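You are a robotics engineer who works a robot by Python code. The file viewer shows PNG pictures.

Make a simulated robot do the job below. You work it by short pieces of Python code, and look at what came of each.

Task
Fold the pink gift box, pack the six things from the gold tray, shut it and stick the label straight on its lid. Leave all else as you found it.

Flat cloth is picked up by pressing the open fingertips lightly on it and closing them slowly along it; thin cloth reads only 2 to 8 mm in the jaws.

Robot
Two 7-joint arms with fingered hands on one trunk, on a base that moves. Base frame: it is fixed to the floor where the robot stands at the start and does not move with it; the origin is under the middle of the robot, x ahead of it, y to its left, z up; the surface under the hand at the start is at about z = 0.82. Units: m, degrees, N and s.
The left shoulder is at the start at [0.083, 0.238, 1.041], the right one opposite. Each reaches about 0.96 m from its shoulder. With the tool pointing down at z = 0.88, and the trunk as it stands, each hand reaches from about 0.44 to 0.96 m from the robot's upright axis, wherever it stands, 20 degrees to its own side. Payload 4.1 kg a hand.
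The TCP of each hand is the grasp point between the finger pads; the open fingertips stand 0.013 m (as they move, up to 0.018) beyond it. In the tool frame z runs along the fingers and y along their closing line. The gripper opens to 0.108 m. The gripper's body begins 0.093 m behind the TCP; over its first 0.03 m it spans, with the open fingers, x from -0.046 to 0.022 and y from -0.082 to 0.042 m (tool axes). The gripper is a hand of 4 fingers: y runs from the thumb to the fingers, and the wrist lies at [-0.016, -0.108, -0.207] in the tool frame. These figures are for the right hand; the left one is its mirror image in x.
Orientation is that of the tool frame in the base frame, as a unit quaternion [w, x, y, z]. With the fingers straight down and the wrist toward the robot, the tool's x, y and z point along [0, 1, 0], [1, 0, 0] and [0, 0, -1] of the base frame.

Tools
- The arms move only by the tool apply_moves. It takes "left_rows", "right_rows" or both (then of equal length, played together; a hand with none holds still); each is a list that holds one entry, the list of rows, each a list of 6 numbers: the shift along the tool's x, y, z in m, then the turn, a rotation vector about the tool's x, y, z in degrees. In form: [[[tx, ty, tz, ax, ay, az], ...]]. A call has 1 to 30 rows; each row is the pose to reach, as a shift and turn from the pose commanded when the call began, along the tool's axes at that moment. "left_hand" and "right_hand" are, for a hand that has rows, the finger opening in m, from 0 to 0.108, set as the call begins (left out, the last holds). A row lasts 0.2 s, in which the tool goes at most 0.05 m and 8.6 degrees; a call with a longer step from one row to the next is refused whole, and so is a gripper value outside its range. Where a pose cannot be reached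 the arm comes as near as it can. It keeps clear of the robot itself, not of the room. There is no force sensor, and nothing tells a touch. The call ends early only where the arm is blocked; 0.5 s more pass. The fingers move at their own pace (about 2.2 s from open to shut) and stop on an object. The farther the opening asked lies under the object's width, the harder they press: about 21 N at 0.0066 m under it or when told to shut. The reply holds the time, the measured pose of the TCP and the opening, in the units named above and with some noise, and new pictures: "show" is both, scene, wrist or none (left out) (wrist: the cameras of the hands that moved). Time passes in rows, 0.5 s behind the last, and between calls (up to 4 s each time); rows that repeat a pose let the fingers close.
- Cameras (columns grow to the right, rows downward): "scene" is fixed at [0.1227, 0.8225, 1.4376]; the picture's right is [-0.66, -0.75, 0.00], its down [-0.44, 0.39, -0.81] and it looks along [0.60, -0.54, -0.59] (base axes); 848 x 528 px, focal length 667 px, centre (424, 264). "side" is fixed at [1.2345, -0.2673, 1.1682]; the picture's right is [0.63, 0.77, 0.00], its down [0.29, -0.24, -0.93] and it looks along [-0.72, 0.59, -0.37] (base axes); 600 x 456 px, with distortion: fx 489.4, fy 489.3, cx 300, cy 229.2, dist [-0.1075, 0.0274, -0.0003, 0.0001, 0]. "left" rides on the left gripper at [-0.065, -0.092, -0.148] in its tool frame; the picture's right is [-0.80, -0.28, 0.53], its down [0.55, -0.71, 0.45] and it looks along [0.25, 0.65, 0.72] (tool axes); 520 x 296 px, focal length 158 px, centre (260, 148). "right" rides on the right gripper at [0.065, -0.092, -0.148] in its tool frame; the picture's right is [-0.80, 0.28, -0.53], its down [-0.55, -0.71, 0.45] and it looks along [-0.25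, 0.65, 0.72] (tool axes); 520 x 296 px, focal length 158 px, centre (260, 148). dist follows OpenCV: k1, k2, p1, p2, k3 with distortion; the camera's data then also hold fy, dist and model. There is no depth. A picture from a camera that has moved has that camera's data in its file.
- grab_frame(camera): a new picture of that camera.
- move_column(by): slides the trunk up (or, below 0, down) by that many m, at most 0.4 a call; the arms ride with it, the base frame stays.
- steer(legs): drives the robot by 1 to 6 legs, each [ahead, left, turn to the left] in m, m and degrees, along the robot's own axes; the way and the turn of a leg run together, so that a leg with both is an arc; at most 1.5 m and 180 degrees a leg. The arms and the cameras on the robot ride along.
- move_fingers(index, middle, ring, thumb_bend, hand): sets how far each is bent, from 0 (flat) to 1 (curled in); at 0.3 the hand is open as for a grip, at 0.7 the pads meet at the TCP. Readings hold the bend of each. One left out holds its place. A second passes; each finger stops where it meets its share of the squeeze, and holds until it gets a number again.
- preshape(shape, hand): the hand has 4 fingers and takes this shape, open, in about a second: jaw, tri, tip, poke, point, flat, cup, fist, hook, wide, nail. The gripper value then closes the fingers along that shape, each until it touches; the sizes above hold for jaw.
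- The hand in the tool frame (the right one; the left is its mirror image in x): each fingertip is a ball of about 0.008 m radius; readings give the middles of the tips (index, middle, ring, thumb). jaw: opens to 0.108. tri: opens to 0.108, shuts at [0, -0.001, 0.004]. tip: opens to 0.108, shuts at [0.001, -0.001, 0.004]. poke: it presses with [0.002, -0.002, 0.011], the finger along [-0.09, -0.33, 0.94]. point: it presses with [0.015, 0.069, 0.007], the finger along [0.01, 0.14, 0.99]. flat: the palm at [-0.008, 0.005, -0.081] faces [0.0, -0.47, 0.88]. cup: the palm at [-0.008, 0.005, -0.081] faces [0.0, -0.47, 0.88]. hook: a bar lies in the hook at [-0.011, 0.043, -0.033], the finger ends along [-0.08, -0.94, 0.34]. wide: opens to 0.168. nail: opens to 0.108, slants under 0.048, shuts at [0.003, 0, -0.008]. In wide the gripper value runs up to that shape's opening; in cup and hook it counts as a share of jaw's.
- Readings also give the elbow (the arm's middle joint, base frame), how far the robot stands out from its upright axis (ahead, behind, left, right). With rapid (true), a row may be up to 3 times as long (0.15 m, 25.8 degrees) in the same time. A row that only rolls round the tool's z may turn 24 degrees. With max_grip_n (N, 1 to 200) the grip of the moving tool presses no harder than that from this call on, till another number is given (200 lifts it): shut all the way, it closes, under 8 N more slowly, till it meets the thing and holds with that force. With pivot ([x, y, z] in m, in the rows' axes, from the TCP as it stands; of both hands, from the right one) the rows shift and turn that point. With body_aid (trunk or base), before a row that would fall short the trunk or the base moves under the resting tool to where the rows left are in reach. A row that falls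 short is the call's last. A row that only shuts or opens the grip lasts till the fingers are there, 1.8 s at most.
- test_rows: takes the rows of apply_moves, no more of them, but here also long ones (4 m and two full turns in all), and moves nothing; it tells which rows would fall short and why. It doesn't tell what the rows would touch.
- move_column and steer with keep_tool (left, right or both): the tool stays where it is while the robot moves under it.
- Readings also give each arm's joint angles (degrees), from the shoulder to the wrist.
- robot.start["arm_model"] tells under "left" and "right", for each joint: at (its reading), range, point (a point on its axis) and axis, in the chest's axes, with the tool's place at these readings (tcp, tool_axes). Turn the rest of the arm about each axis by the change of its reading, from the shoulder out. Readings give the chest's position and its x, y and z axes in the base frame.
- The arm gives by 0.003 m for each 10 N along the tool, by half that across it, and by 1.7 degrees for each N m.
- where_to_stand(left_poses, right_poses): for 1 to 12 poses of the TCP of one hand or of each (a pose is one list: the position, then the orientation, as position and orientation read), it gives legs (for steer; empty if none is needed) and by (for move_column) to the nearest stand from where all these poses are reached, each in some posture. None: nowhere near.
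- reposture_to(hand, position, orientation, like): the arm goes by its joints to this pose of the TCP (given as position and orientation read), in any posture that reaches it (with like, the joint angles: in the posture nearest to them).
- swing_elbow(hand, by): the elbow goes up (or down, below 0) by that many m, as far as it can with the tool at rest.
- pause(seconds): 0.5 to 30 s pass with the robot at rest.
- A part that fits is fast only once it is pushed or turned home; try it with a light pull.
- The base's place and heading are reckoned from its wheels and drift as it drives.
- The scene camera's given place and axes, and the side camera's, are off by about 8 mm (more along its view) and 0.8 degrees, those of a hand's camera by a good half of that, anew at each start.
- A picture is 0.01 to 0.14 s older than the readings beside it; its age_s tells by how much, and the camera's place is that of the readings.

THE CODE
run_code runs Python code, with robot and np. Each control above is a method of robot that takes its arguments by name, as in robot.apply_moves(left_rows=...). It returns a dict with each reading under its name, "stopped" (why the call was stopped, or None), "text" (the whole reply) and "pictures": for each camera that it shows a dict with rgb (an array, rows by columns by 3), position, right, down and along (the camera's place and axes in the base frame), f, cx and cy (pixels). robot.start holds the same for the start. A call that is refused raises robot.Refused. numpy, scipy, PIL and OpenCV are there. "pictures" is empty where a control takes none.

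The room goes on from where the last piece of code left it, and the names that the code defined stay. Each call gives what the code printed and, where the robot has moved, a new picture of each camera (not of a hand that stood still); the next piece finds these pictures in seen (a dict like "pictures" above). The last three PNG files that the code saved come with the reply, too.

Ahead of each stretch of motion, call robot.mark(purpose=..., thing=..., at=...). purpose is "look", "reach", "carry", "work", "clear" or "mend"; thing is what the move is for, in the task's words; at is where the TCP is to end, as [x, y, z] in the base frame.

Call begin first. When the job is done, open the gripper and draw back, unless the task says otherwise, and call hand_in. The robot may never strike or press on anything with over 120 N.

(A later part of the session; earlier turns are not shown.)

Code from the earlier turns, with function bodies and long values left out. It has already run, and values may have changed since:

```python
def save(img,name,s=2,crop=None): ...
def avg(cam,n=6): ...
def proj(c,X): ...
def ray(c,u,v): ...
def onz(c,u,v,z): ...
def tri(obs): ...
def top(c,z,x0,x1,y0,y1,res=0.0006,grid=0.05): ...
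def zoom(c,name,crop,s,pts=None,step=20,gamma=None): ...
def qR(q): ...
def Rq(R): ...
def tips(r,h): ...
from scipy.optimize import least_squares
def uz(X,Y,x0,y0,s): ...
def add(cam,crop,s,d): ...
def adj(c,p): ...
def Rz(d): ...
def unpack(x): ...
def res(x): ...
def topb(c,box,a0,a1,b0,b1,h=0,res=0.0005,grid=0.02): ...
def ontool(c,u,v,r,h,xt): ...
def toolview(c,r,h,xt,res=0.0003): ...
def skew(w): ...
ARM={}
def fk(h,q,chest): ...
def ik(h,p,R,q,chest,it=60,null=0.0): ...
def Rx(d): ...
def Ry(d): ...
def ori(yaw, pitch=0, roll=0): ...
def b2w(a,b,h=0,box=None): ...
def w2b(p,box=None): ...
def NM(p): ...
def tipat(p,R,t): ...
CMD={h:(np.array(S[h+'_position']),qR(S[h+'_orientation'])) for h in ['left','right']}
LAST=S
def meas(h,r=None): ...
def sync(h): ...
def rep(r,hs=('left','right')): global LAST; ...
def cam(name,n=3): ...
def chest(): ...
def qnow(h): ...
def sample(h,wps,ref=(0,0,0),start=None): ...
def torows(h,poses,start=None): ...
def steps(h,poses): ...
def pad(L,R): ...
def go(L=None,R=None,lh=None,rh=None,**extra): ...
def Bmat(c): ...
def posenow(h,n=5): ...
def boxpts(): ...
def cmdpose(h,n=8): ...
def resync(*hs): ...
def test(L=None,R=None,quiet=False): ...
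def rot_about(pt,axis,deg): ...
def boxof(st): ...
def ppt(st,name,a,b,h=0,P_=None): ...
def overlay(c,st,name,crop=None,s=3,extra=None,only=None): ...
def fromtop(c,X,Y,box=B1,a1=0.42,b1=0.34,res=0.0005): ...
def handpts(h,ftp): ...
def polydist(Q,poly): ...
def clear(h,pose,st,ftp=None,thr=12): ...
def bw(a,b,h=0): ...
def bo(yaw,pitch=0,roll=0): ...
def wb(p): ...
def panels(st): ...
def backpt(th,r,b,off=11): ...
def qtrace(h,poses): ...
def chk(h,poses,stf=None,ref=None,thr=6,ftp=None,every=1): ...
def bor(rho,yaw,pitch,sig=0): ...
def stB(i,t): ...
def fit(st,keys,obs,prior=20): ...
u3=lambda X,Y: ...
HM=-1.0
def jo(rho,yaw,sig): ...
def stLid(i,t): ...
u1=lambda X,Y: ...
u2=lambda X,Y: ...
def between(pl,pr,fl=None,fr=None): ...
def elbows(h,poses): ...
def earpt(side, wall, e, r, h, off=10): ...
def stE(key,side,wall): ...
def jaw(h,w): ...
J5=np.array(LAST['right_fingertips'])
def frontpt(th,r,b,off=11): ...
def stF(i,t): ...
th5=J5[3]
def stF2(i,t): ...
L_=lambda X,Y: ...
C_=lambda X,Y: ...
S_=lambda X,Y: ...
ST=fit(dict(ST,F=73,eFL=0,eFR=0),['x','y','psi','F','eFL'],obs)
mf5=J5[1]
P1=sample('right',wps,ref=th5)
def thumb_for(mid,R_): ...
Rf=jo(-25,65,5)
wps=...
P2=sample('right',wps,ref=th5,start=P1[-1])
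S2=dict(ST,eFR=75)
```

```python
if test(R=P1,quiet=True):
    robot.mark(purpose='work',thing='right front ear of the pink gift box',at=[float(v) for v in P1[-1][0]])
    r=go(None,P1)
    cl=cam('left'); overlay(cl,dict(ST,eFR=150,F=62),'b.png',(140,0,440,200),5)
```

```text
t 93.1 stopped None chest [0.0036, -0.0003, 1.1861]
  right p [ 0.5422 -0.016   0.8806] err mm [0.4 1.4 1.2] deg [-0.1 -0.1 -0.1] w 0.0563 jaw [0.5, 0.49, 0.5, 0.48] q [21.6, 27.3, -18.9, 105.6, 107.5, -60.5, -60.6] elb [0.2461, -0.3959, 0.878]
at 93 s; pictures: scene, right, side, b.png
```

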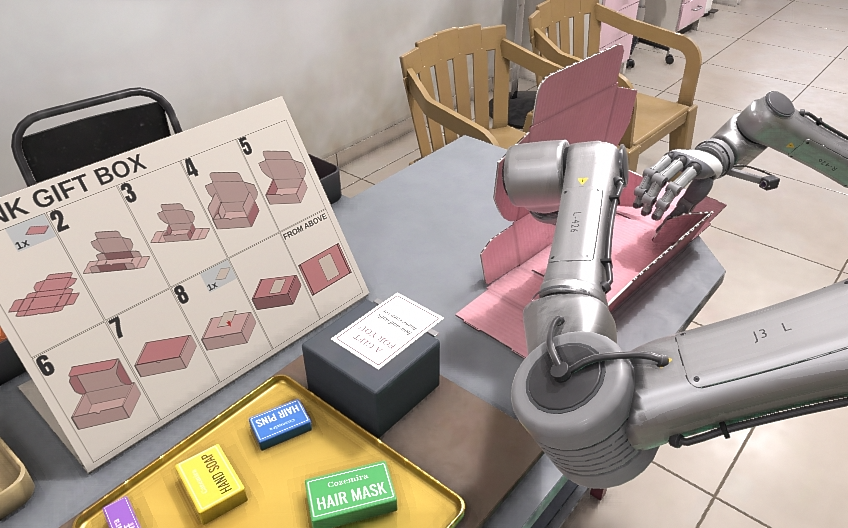

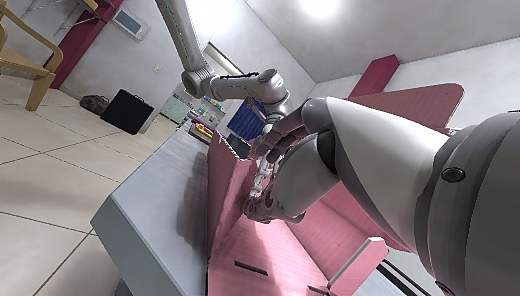

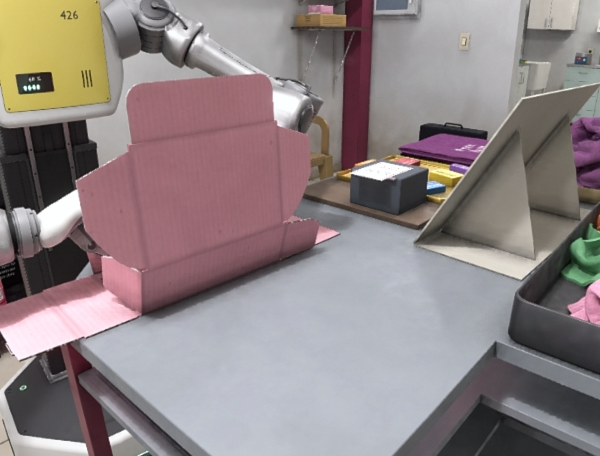

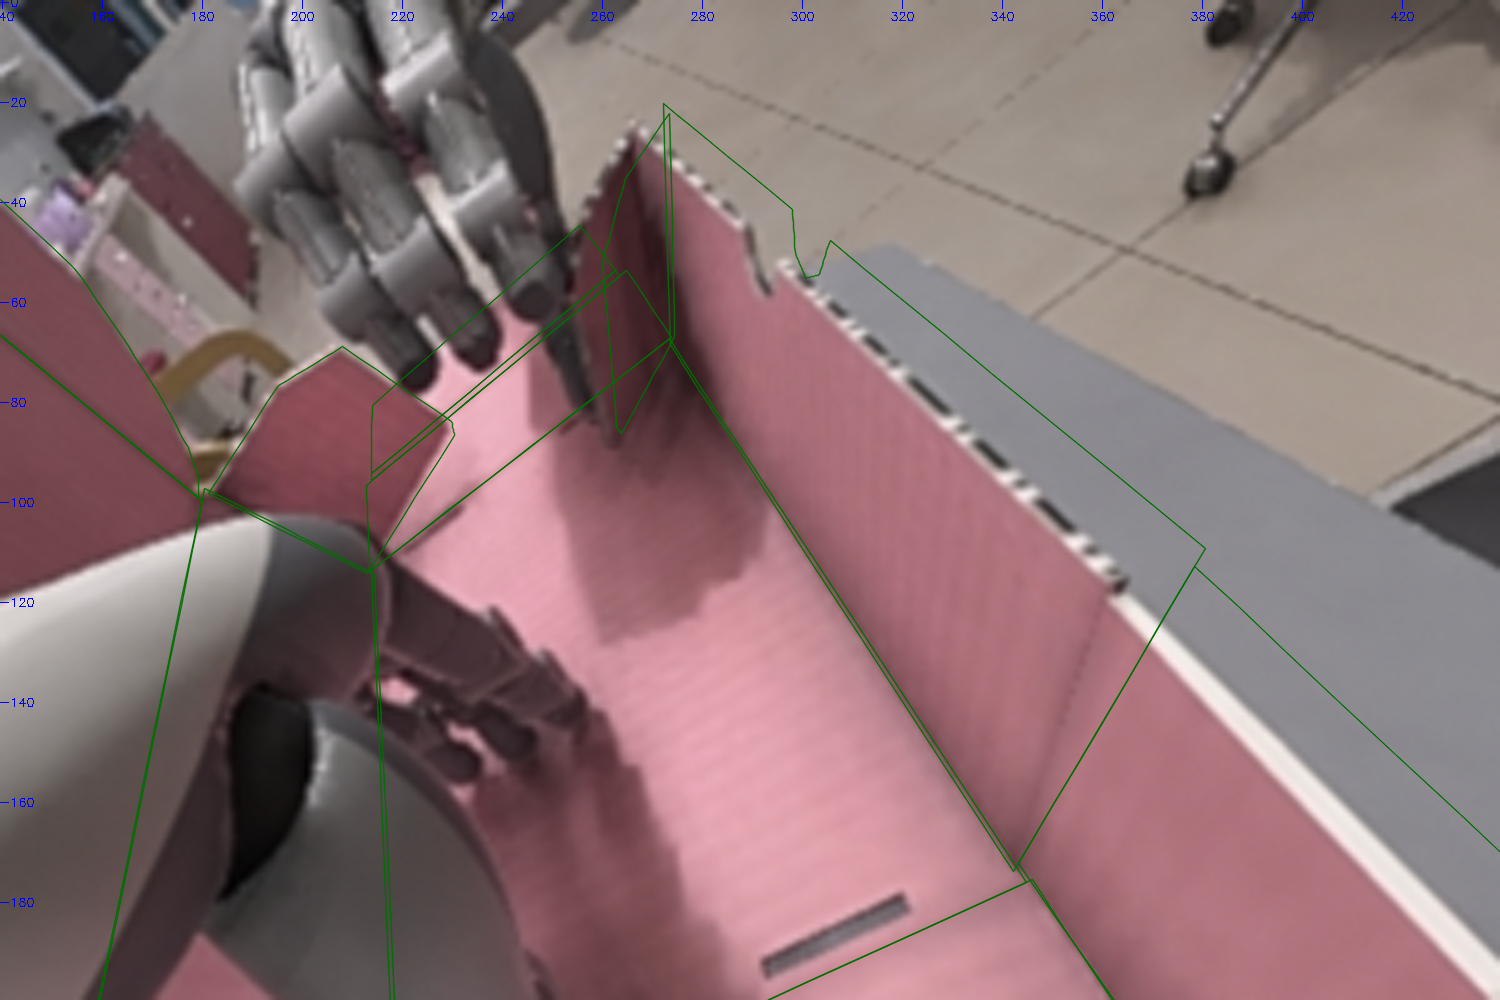

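```python
wps=[(bw(-40,-100,32),jo(0,83,37),2),
     (bw(-34,-180,40),jo(-5,78,28),2),
     (bw(-42,-280,24),jo(-13,72,17),3),
     (bw(-50,-304,-35),jo(-20,68,10),2),
     (thumb_for(bw(-22,-304,-26),Rf),Rf,2),
     (thumb_for(bw(-20,-256,-30),Rf),Rf,2)]
P2=sample('right',wps,ref=th5)
if test(R=P2):
    robot.mark(purpose='reach',thing='right side flap of the pink gift box',at=[float(v) for v in P2[-1][0]])
    r=go(None,P2)
    cs,cc,cr,cl=[cam(n) for n in ('side','scene','right','left')]
    ST['eFR']=76
    overlay(cc,ST,'a.png',(580,120,848,320),5); overlay(cl,ST,'b.png',(140,0,440,200),5); overlay(cs,ST,'c.png',(0,180,240,456),4)
```

```text
right 13 [0.047 6.28 ]
every row is in reach
t 96.1 stopped None chest [0.0025, 0.0015, 1.186]
  right p [ 0.5643 -0.216   0.7664] err mm [ 0.6 -0.4  1.3] deg [0.2 0.  0. ] w 0.0563 jaw [0.5, 0.49, 0.5, 0.49] q [7.5, 16.6, 11.9, 67.8, 138.1, -76.5, -82.3] elb [0.1559, -0.3528, 0.8253]
at 96 s; pictures: scene, right, side, a.png, b.png, c.png
```

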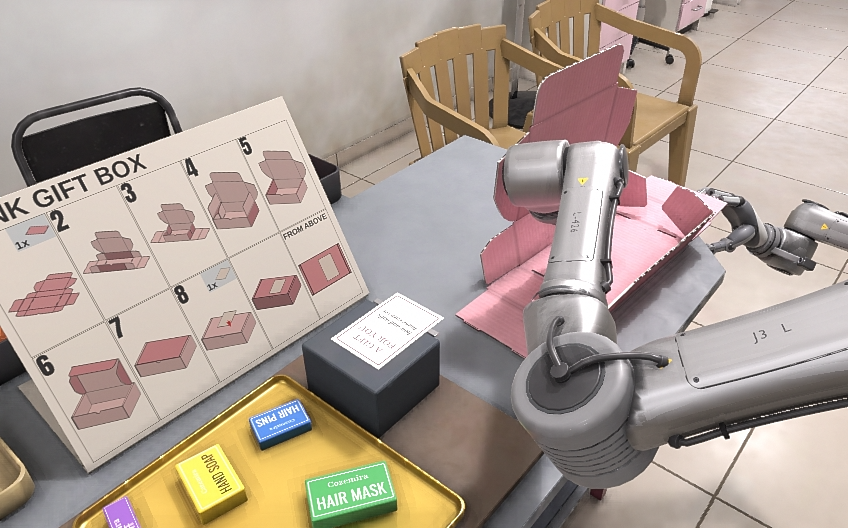

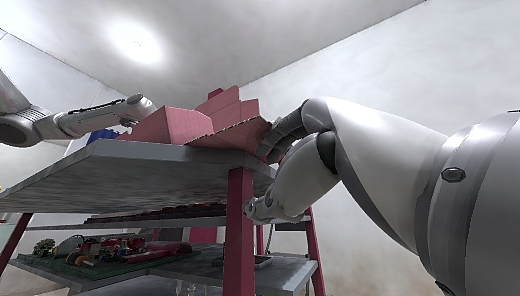

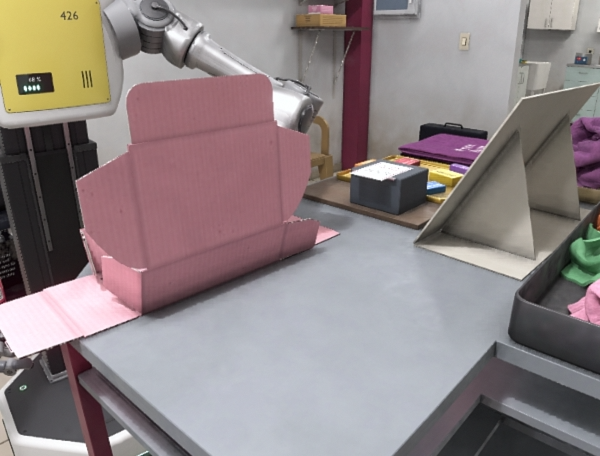

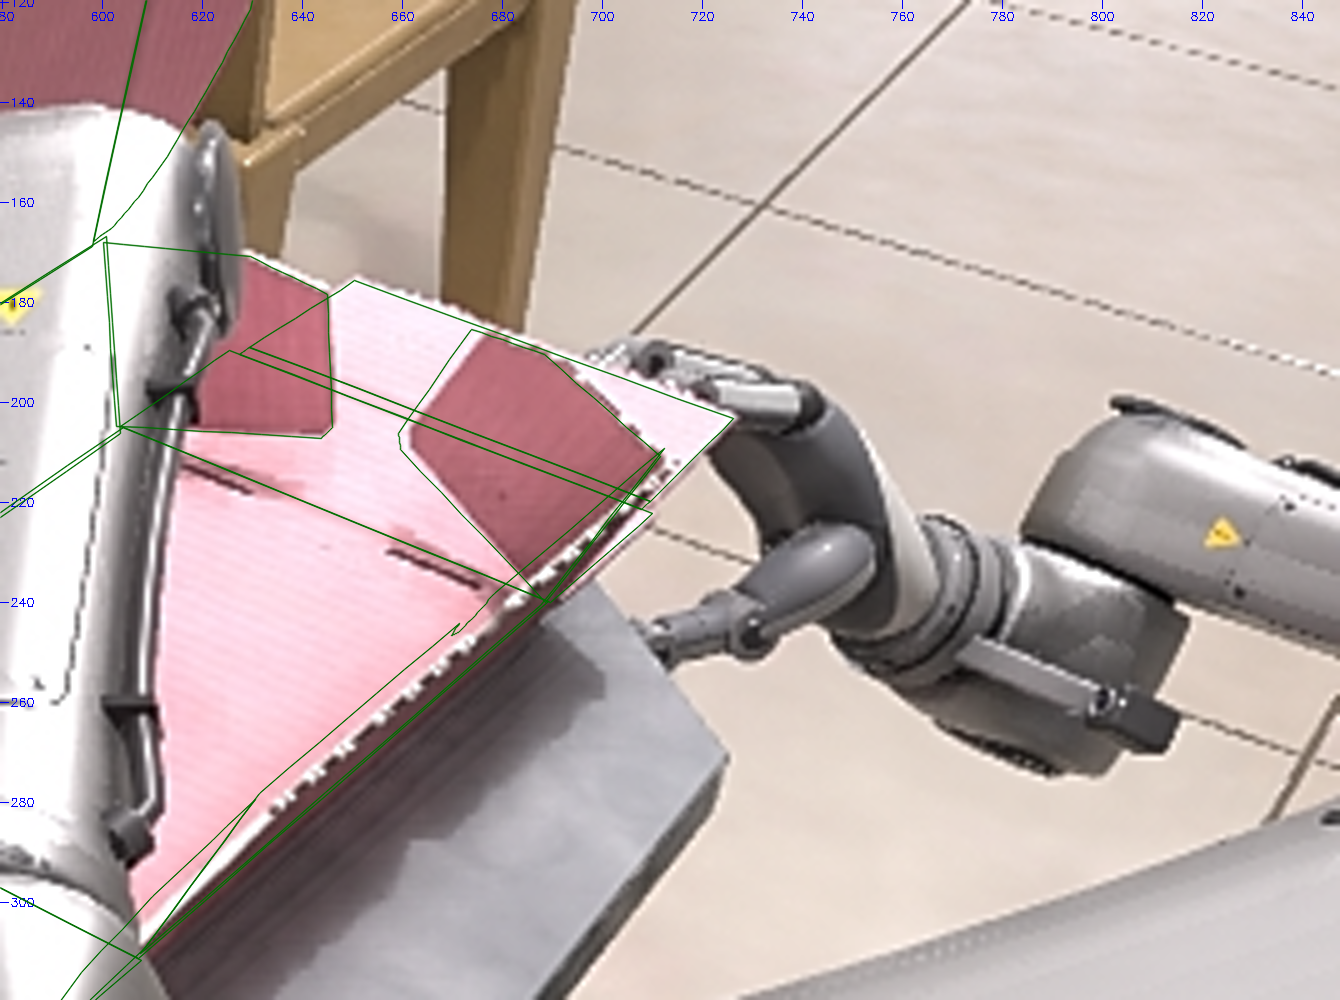

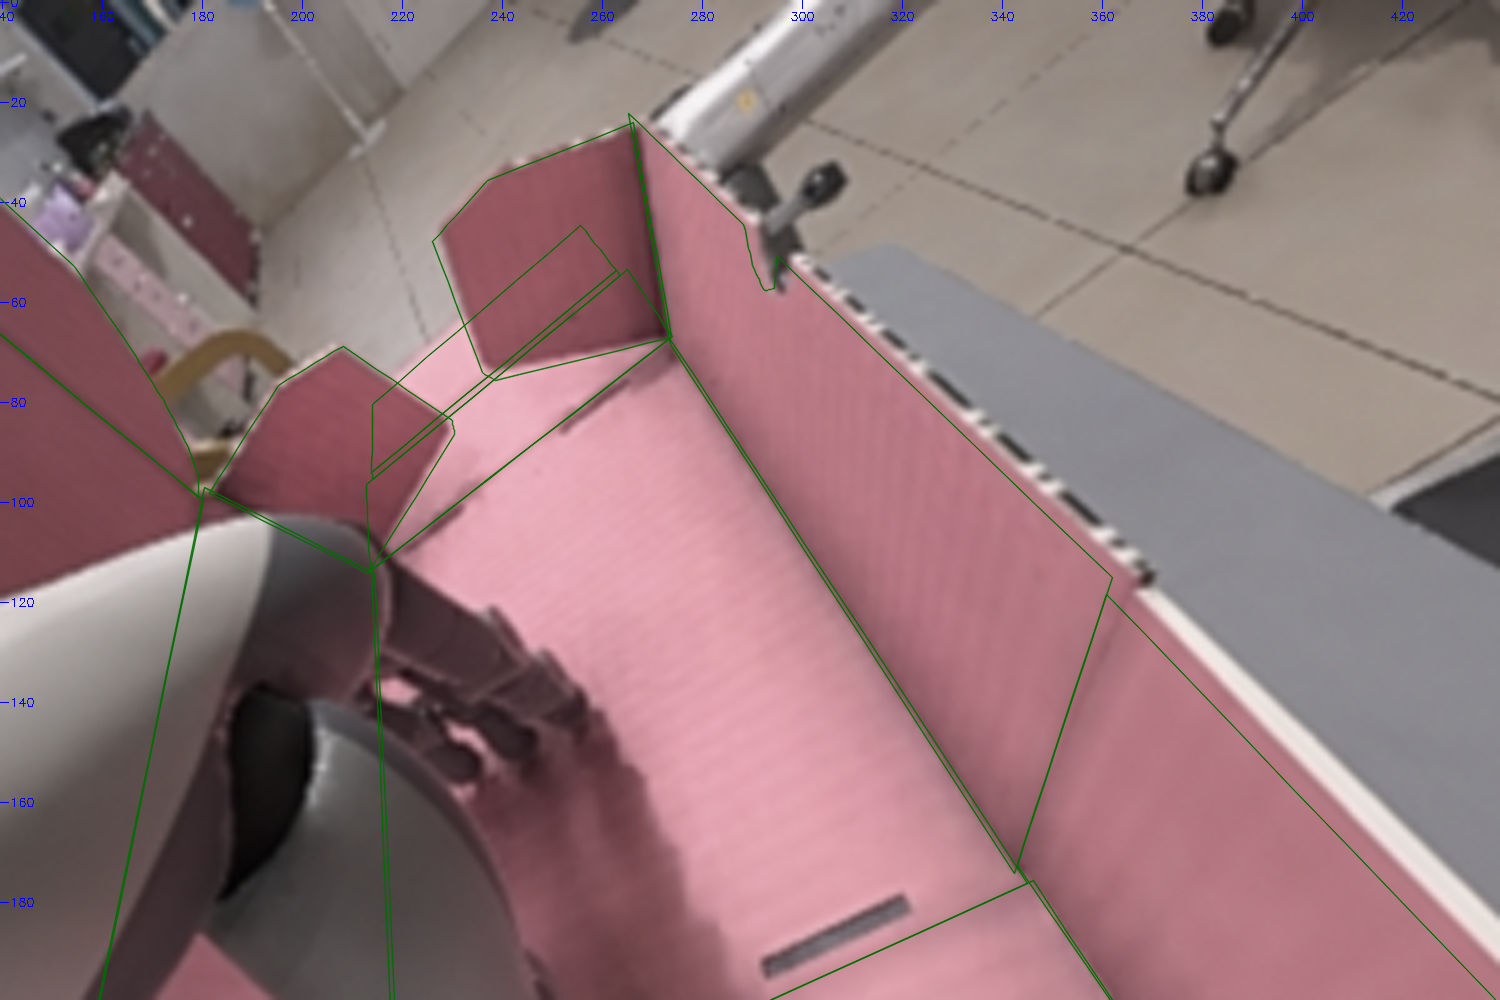

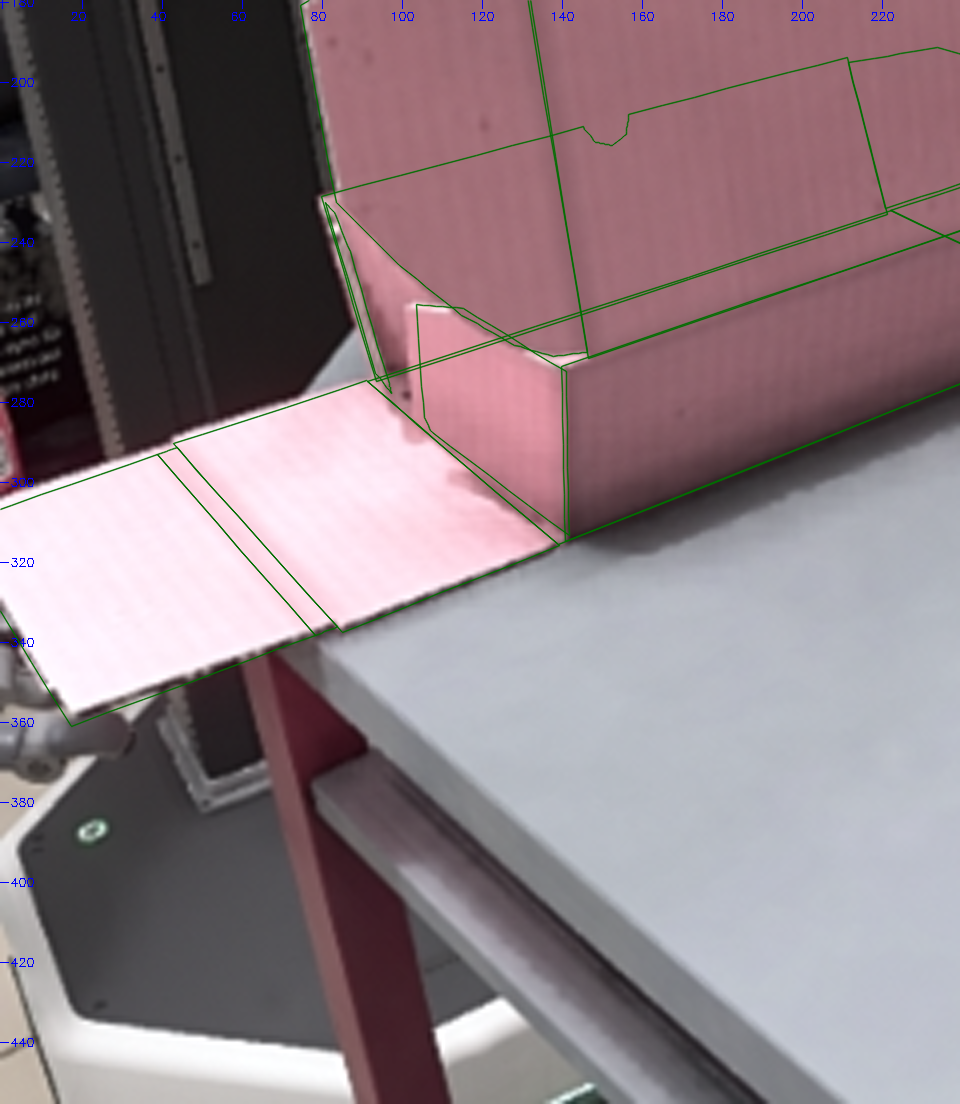

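```python
ST['F']=68; ST['eFR']=78
from scipy.optimize import minimize
def chain(th):
    # 2D: u = inward from the h1 hinge, v = up ; flap starts pointing outward
    a=np.radians(np.cumsum(th)); d=np.stack([-np.cos(a),np.sin(a)],1)
    P=np.vstack([[0,HM],np.array([0,HM])+np.cumsum(d*np.array([73,7,74])[:,None],0)]); return P
def segd(P,X):
    best=np.full(len(X),1e9); sgn=np.ones(len(X))
    for i in range(3):
        a,b=P[i],P[i+1]; e=b-a; t=np.clip((X-a)@e/(e@e),0,1); D=X-(a+t[:,None]*e); d=np.linalg.norm(D,axis=1)
        n=np.array([-e[1],e[0]]); s=np.where((t<1)&(t>0),np.sign(D@n),1); m=d<best; best[m]=d[m]; sgn[m]=s[m]
    return best*sgn
def flapsim(h,poses,side,ftps,th0=(0,0,0),verbose=True):
    th=np.array(th0,float); out=[]
    for i,ps in enumerate(poses):
        prev=poses[i-1] if i else ps; ftp=ftps[i] if isinstance(ftps,list) else ftps
        nm,Pt,rad=handpts(h,ftp); nm=np.array(nm)
        for u in np.linspace(0.2,1,5):
            W=(prev[0]+Pt@prev[1].T)*(1-u)+(ps[0]+Pt@ps[1].T)*u; B=wb(W); m=np.abs(B[:,0])<84
            X=np.stack([123-side*B[m,1],B[m,2]],1); rr=rad[m]+2
            s_=minimize(lambda t:(t@t)/1000,th,constraints={'type':'ineq','fun':lambda t:(segd(chain(t),X)-rr)/10},bounds=[(max(0,t-25),t+25) for t in th],method='SLSQP'); th=s_.x
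        d=segd(chain(th),X)-rr; out.append(th.copy())
        sx='L' if side>0 else 'R'; st=dict(ST,**{'h1'+sx:th[0],'h2'+sx:th[1],'h3'+sx:th[2]})
        if verbose:
            tp=wb(ps[0]+np.array(ftp)@ps[1].T); e=chain(th)[-1]; Xm=np.array([123-side*tp[1,1],tp[1,2]]); dirv=(chain(th)[-1]-chain(th)[-2])/74
            print(i,'th',np.round(th).astype(int),'mid',np.round(tp[1]).astype(int),'thumb',np.round(tp[3]).astype(int),'past tip',int((e-Xm)@dirv),clear(h,ps,st,ftp,5))
    return out
def J(rho,yaw,sig,mid=None,thumb=None,ftp=None):
    R_=jo(rho,yaw,sig); ftp=J5 if ftp is None else ftp
    return (bw(*mid)+R_@(ftp[3]-ftp[1]) if thumb is None else bw(*thumb)),R_
wps=[(*J(-22,68,9,mid=(-16,-243,20)),2),
     (*J(-15,74,14,mid=(-10,-216,68)),2),
     (*J(-7,81,14,mid=(-5,-178,103)),2),
     (*J(0,87,14,thumb=(-8,-143,46)),2),
     (*J(0,89,27,thumb=(-8,-134.5,50)),2),
     (*J(0,90,60,thumb=(-8,-134,50)),4),
     (*J(0,90,90,thumb=(-8,-134,44)),4)]
P3=sample('right',wps,ref=th5)
o=flapsim('right',P3,-1,J5)
print(np.round(qtrace('right',P3)).astype(int))
print([between(CMD['left'],p,None,J5) for p in P3])
test(R=P3)
```

```text
0 th [1 1 0] mid [ -19 -250   -5] thumb [ -55 -245  -67] past tip 26 index/iR -9, middle/iR -8, ring/iR -3
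1 th [7 0 0] mid [ -16 -243   20] thumb [ -51 -241  -43] past tip 32 index/iR 3, middle/iR -3, ring/iR -9
2 th [17  0  0] mid [ -14 -231   45] thumb [ -46 -235  -19] past tip 37 middle/iR 3, ring/iR -5
3 th [29  0  0] mid [ -10 -216   68] thumb [ -39 -226    3] past tip 39 ring/iR -3
4 th [39  0  0] mid [  -8 -199   88] thumb [ -32 -212   21] past tip 38 ring/iR 0
5 th [48  0  0] mid [  -5 -178  103] thumb [ -23 -194   35] past tip 39 index/iR 2, ring/iR 2
6 th [50  0  0] mid [  -1 -148  111] thumb [ -14 -165   42] past tip 52 thumb/oR -4, thumb/sR 3, index/iR 4, palm/iR 3
7 th [50  0  0] mid [   0 -124  115] thumb [  -8 -143   46] past tip 63 thumb/eFR 3, thumb/oR -9, thumb/sR -4, palm/iR -10, thumb/iR 1
8 th [47  0 57] mid [   0 -111  116] thumb [  -8 -137   49] past tip 1 thumb/eFR 2, thumb/oR -7, thumb/sR -10, index/iR 3, thumb/iR -9
9 th [53  0 55] mid [   0 -101  113] thumb [  -8 -134   50] past tip 3 thumb/eFR 2, thumb/oR -6, thumb/sR -11, index/iR 3, thumb/iR -11
10 th [57  0 56] mid [  0 -92 108] thumb [  -8 -134   50] past tip 6 thumb/eFR 2, thumb/oR -8, thumb/sR -8, index/iR 3, thumb/iR -8
11 th [62  0 58] mid [ -1 -83 101] thumb [  -8 -134   50] past tip 7 thumb/eFR 2, thumb/oR -8, thumb/sR -10, index/iR 3, thumb/iR -7
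12 th [65  0 61] mid [ -1 -77  93] thumb [  -8 -134   50] past tip 9 thumb/eFR 2, thumb/oR -7, thumb/sR -11, index/iR 3, thumb/iR -9
13 th [69  0 65] mid [ -1 -71  85] thumb [  -8 -134   50] past tip 10 thumb/eFR 2, thumb/oR -8, thumb/sR -10, index/iR 3, thumb/iR -10
14 th [72  0 69] mid [ -1 -67  76] thumb [  -8 -134   49] past tip 10 thumb/eFR 2, thumb/oR -9, thumb/sR -10, index/iR 3, thumb/iR -10
15 th [74  0 75] mid [ -1 -64  65] thumb [  -8 -134   48] past tip 10 thumb/eFR 1, thumb/oR -10, thumb/sR -10, index/iR 3, thumb/iR -10
16 th [76  1 80] mid [ -1 -62  54] thumb [  -8 -134   46] past tip 8 thumb/eFR 1, thumb/oR -10, thumb/sR -10, index/iR 3, thumb/iR -9
17 th [77 16 73] mid [ -1 -62  42] thumb [  -8 -134   44] past tip 7 thumb/eFR 0, thumb/oR -10, thumb/sR -11, index/iR 3, thumb/iR -7
[[  7  18  10  73 137 -74 -80   0]
 [  7  20   9  79 136 -71 -77   0]
 [  9  22   7  82 135 -71 -75   0]
 [ 11  24   5  84 133 -71 -73   0]
 [ 15  24   4  83 134 -75 -74   0]
 [ 18  23   3  81 134 -79 -76   0]
 [ 22  21   1  78 133 -81 -78   0]
 [ 25  20   0  75 132 -85 -81   0]
 [ 26  22  -3  80 129 -82 -77   0]
 [ 27  24  -6  84 125 -80 -74   0]
 [ 28  27 -10  88 120 -77 -69   0]
 [ 30  30 -14  93 114 -74 -64   0]
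 [ 32  32 -18  96 108 -73 -58   0]
 [ 35  34 -23  99 102 -73 -52   0]
 [ 38  35 -27 102  96 -73 -47   0]
 [ 41  36 -31 103  91 -74 -42   0]
 [ 44  36 -36 104  86 -77 -37   0]
 [ 47  35 -40 105  81 -79 -33   0]]
[259, 250, 237, 223, 210, 194, 167, 146, 134, 124, 114, 103, 94, 86, 80, 75, 69, 60]
right 18 [0.031 8.254]
every row is in reach
at 96 s; pictures: scene, side
```

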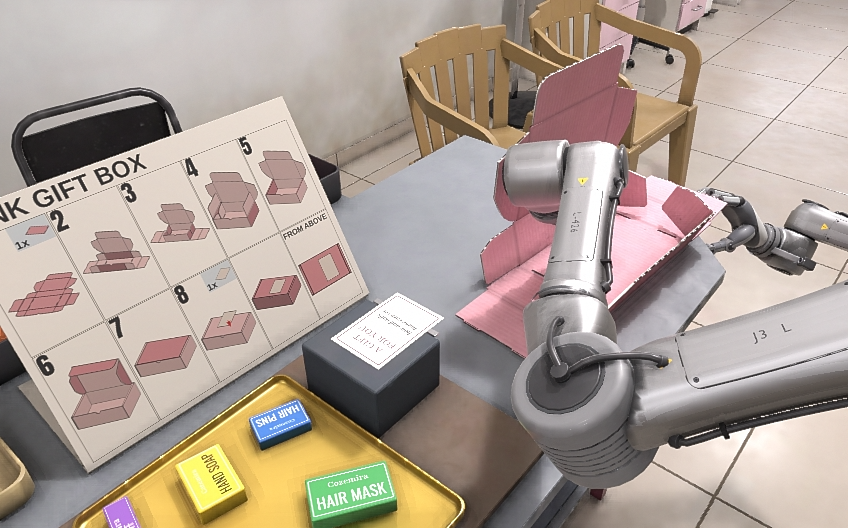

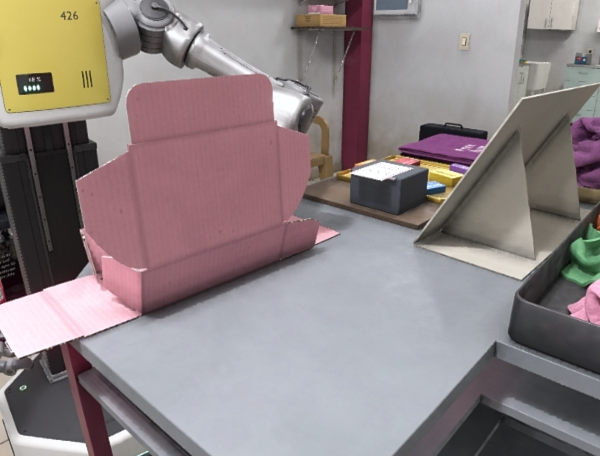

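```python
def flapsim(h,poses,side,ftps,th0=(0,0,0),verbose=True,start=None):
    th=np.array(th0,float); out=[]
    for i,ps in enumerate(poses):
        prev=poses[i-1] if i else (start or CMD[h]); ftp=ftps[i] if isinstance(ftps,list) else ftps
        nm,Pt,rad=handpts(h,ftp); nm=np.array(nm)
        for u in np.linspace(0.1,1,10):
            W=(prev[0]+Pt@prev[1].T)*(1-u)+(ps[0]+Pt@ps[1].T)*u; B=wb(W); m=np.abs(B[:,0])<84
            X=np.stack([123-side*B[m,1],B[m,2]],1); rr=rad[m]+2
            th=least_squares(lambda t:np.r_[t/100,np.minimum(segd(chain(t),X)-rr,0)*2],th+0.01,diff_step=None,x_scale=3,method='trf').x
        out.append(th.copy())
        sx='L' if side>0 else 'R'; st=dict(ST,**{'h1'+sx:th[0],'h2'+sx:th[1],'h3'+sx:th[2]})
        if verbose:
            tp=wb(ps[0]+np.array(ftp)@ps[1].T); e=chain(th)[-1]; Xm=np.array([123-side*tp[1,1],tp[1,2]]); dirv=(chain(th)[-1]-chain(th)[-2])/74
            print(i,'th',np.round(th).astype(int),'mid',np.round(tp[1]).astype(int),'thumb',np.round(tp[3]).astype(int),'past tip',int((e-Xm)@dirv),clear(h,ps,st,ftp,5))
    return out
print(chain([10,0,0]),segd(chain([10,0,0]),np.array([[-120,0.],[-120,40.]])))
o=flapsim('right',P3,-1,J5)
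```

```text
[[   0.       -1.    ]
 [ -71.891    11.6763]
 [ -78.7846   12.8919]
 [-151.6604   25.7418]] [ 19.853  -19.5393]
0 th [7 4 3] mid [ -19 -250   -5] thumb [ -55 -245  -67] past tip 30 index/iR 1, middle/iR 5
1 th [14  7  6] mid [ -16 -243   20] thumb [ -51 -241  -43] past tip 35 index/iR 0, middle/iR 4
2 th [26  9  8] mid [ -14 -231   45] thumb [ -46 -235  -19] past tip 40 index/iR 0
3 th [36 14 11] mid [ -10 -216   68] thumb [ -39 -226    3] past tip 41 index/iR 0
4 th [45 19 16] mid [  -8 -199   88] thumb [ -32 -212   21] past tip 38 index/iR 0, middle/iR 5
5 th [51 25 21] mid [  -5 -178  103] thumb [ -23 -194   35] past tip 35 index/iR 0, middle/iR 3
6 th [55 37 33] mid [  -1 -148  111] thumb [ -14 -165   42] past tip 27 thumb/oR 0, index/iR 0, middle/iR 2
7 th [78 24 21] mid [   0 -124  115] thumb [  -8 -143   46] past tip 35 thumb/eFR 3, thumb/oR 0, index/iR 0, middle/iR 2
8 th [85 23 20] mid [   0 -111  116] thumb [  -8 -137   49] past tip 34 thumb/eFR 2, thumb/oR 0, index/iR 0, middle/iR 1
9 th [88 26 22] mid [   0 -101  113] thumb [  -8 -134   50] past tip 34 thumb/eFR 2, thumb/oR 0, index/iR 0, middle/iR 1
10 th [89 33 28] mid [  0 -92 108] thumb [  -8 -134   50] past tip 33 thumb/eFR 2, thumb/oR 0, index/iR 0, middle/iR 1
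11 th [89 39 34] mid [ -1 -83 101] thumb [  -8 -134   50] past tip 31 thumb/eFR 2, thumb/oR 0, index/iR 0, middle/iR 1
12 th [89 44 40] mid [ -1 -77  93] thumb [  -8 -134   50] past tip 29 thumb/eFR 2, thumb/oR 0, index/iR 0, middle/iR 1, ring/iR 5
13 th [89 50 45] mid [ -1 -71  85] thumb [  -8 -134   50] past tip 26 thumb/eFR 2, thumb/oR 0, index/iR 0, middle/iR 1, ring/iR 5
14 th [ 8 77 75] mid [ -1 -67  76] thumb [  -8 -134   49] past tip -67 thumb/eFR 2, thumb/iR 0
15 th [ 7 77 76] mid [ -1 -64  65] thumb [  -8 -134   48] past tip -67 thumb/eFR 1, thumb/iR 0
16 th [ 6 78 76] mid [ -1 -62  54] thumb [  -8 -134   46] past tip -65 thumb/eFR 1, thumb/iR 0
17 th [ 5 79 77] mid [ -1 -62  42] thumb [  -8 -134   44] past tip -63 thumb/eFR 0, thumb/iR 0
at 96 s; pictures: none, as the robot has not moved
```

```python
robot.mark(purpose='work',thing='right side wall of the pink gift box',at=[float(v) for v in P3[-1][0]])
r=go(None,P3)
cs,cc,cr,cl=[cam(n) for n in ('side','scene','right','left')]
S2=dict(ST,h1R=90,h2R=68,h3R=62,eFR=90,eBR=90,F=78,B=80)
overlay(cc,S2,'a.png',(560,100,800,300),5); overlay(cl,S2,'b.png',(140,0,440,200),5); overlay(cs,S2,'c.png',(0,160,240,360),5)
print(LAST['text'][:400])
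```

```text
!! clock: 100.2
left_position: [0.5861, 0.128, 0.8332]
left_orientation: [0.014, 0.997, 0.076, 0.007]
left_grip_width: 0.1047
left_shape: jaw
left_bend: [0.3, 0.32, 0.3, 0.32]
left_fingertips: [[-0.009, 0.0604, 0.0035], [0.0082, 0.0592, 0.0053], [0.0276, 0.0616, -0.001], [0.0072, -0.0599, 0.0025]]
left_joint angles: [40.0, 45.7, -42.2, 110.3, 77.7, -66.9, -26.0]
left_elbow: [0.3225, 0.4714, 1.0003]
right_position: [0.5898, -0.0611, 0.9086]
right_orientation: [0.003, -0.038, 0.994, 0.105]
right_grip_width: 0.0542
right_shape: jaw
right_bend: [0.48, 0.51, 0.5, 0.5]
right_fingertips: [[0.0085, 0.0354, 0.0045], [-0.0085, 0.0331, 0.0048], [-0.0278, 0.036, -0.0004], [-0.0028, -0.0361, 0.0026]]
right_joint angles: [43.6, 36.4, -31.4, 106.2, 89.3, -76.4, -37.1]
right_elbow: [0.3587, -0.4147, 0.989]
right joints allow a turn about the tool's z of: [120.0, -160.0]
trunk travel left (down, up): [-0.694, 0.246]
robot x, y, heading: [-0.0003, 0.0026, -0.1]
stands out: [0.666, 0.289, 0.549, 0.498]
chest position: [0.0036, -0.0008, 1.1855]
chest axes: [[1.0, 0.0006, -0.0029], [-0.0006, 1.0, 0.0005], [0.0029, -0.0005, 1.0]]
stopped in row 18 (right hand): the arm was blocked; the commanded pose is now the measured one
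t 100.2 stopped stopped in row 18 (right hand): the arm was blocked; the commanded pose is now the measured one chest [0.0036, -0.0008, 1.1855]
  right p [ 0.5898 -0.0611  0.9086] err mm [ 4.3 -1.3 38.6] deg [12.1  0.1 -0.1] w 0.0542 jaw [0.48, 0.51, 0.5, 0.5] q [43.6, 36.4, -31.4, 106.2, 89.3, -76.4, -37.1] elb [0.3587, -0.4147, 0.989]
Traceback (most recent call last):
  File "code72", line 2, in <module>
    r=go(None,P3)
  File "code13", line 45, in go
    print('!!',r['text']); rep(r,hs); raise RuntimeError('stopped')
                                      ^^^^^^^^^^^^^^^^^^^^^^^^^^^^^
RuntimeError: stopped
at 100 s; pictures: scene, right, side
```

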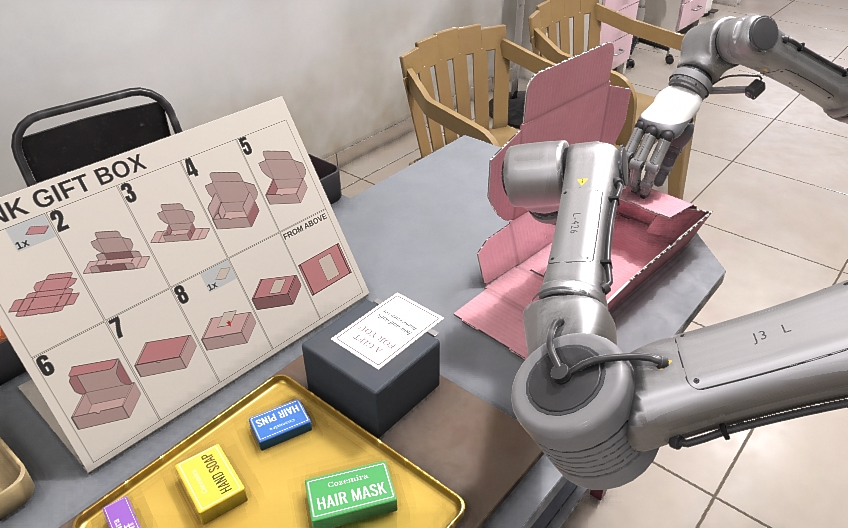

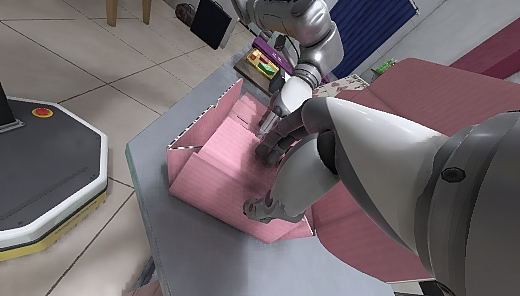

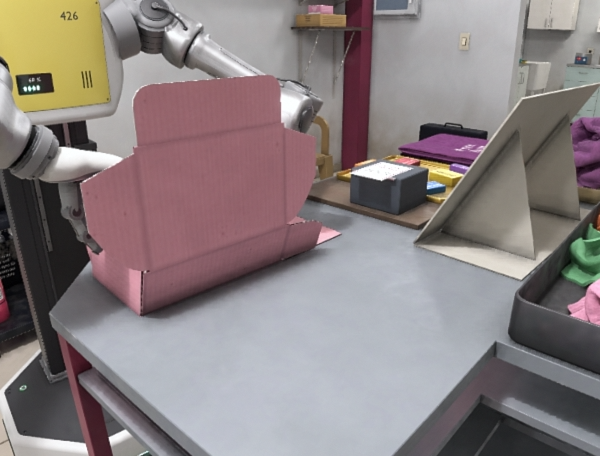

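```python
resync()
cs,cc,cr,cl=[cam(n,4) for n in ('side','scene','right','left')]
zoom(cc,'a.png',(590,130,740,280),8); zoom(cl,'b.png',(160,0,330,140),8); zoom(cr,'c.png',(140,60,340,260),6)
print(np.round(wb(tips(LAST,'right')),1))
```

```text
resync left [ 1.4 -1.7  4.5] [-1.08 -0.56  0.12]
resync right [ 3.3 -0.6 33.6] [11.18  0.1  -0.14]
[[ -15.   -64.3   88.1]
 [   2.   -66.5   87.5]
 [  21.2  -64.9   93.5]
 [  -3.8 -134.7   75.2]]
at 100 s; pictures: scene, side, a.png, b.png, c.png
```

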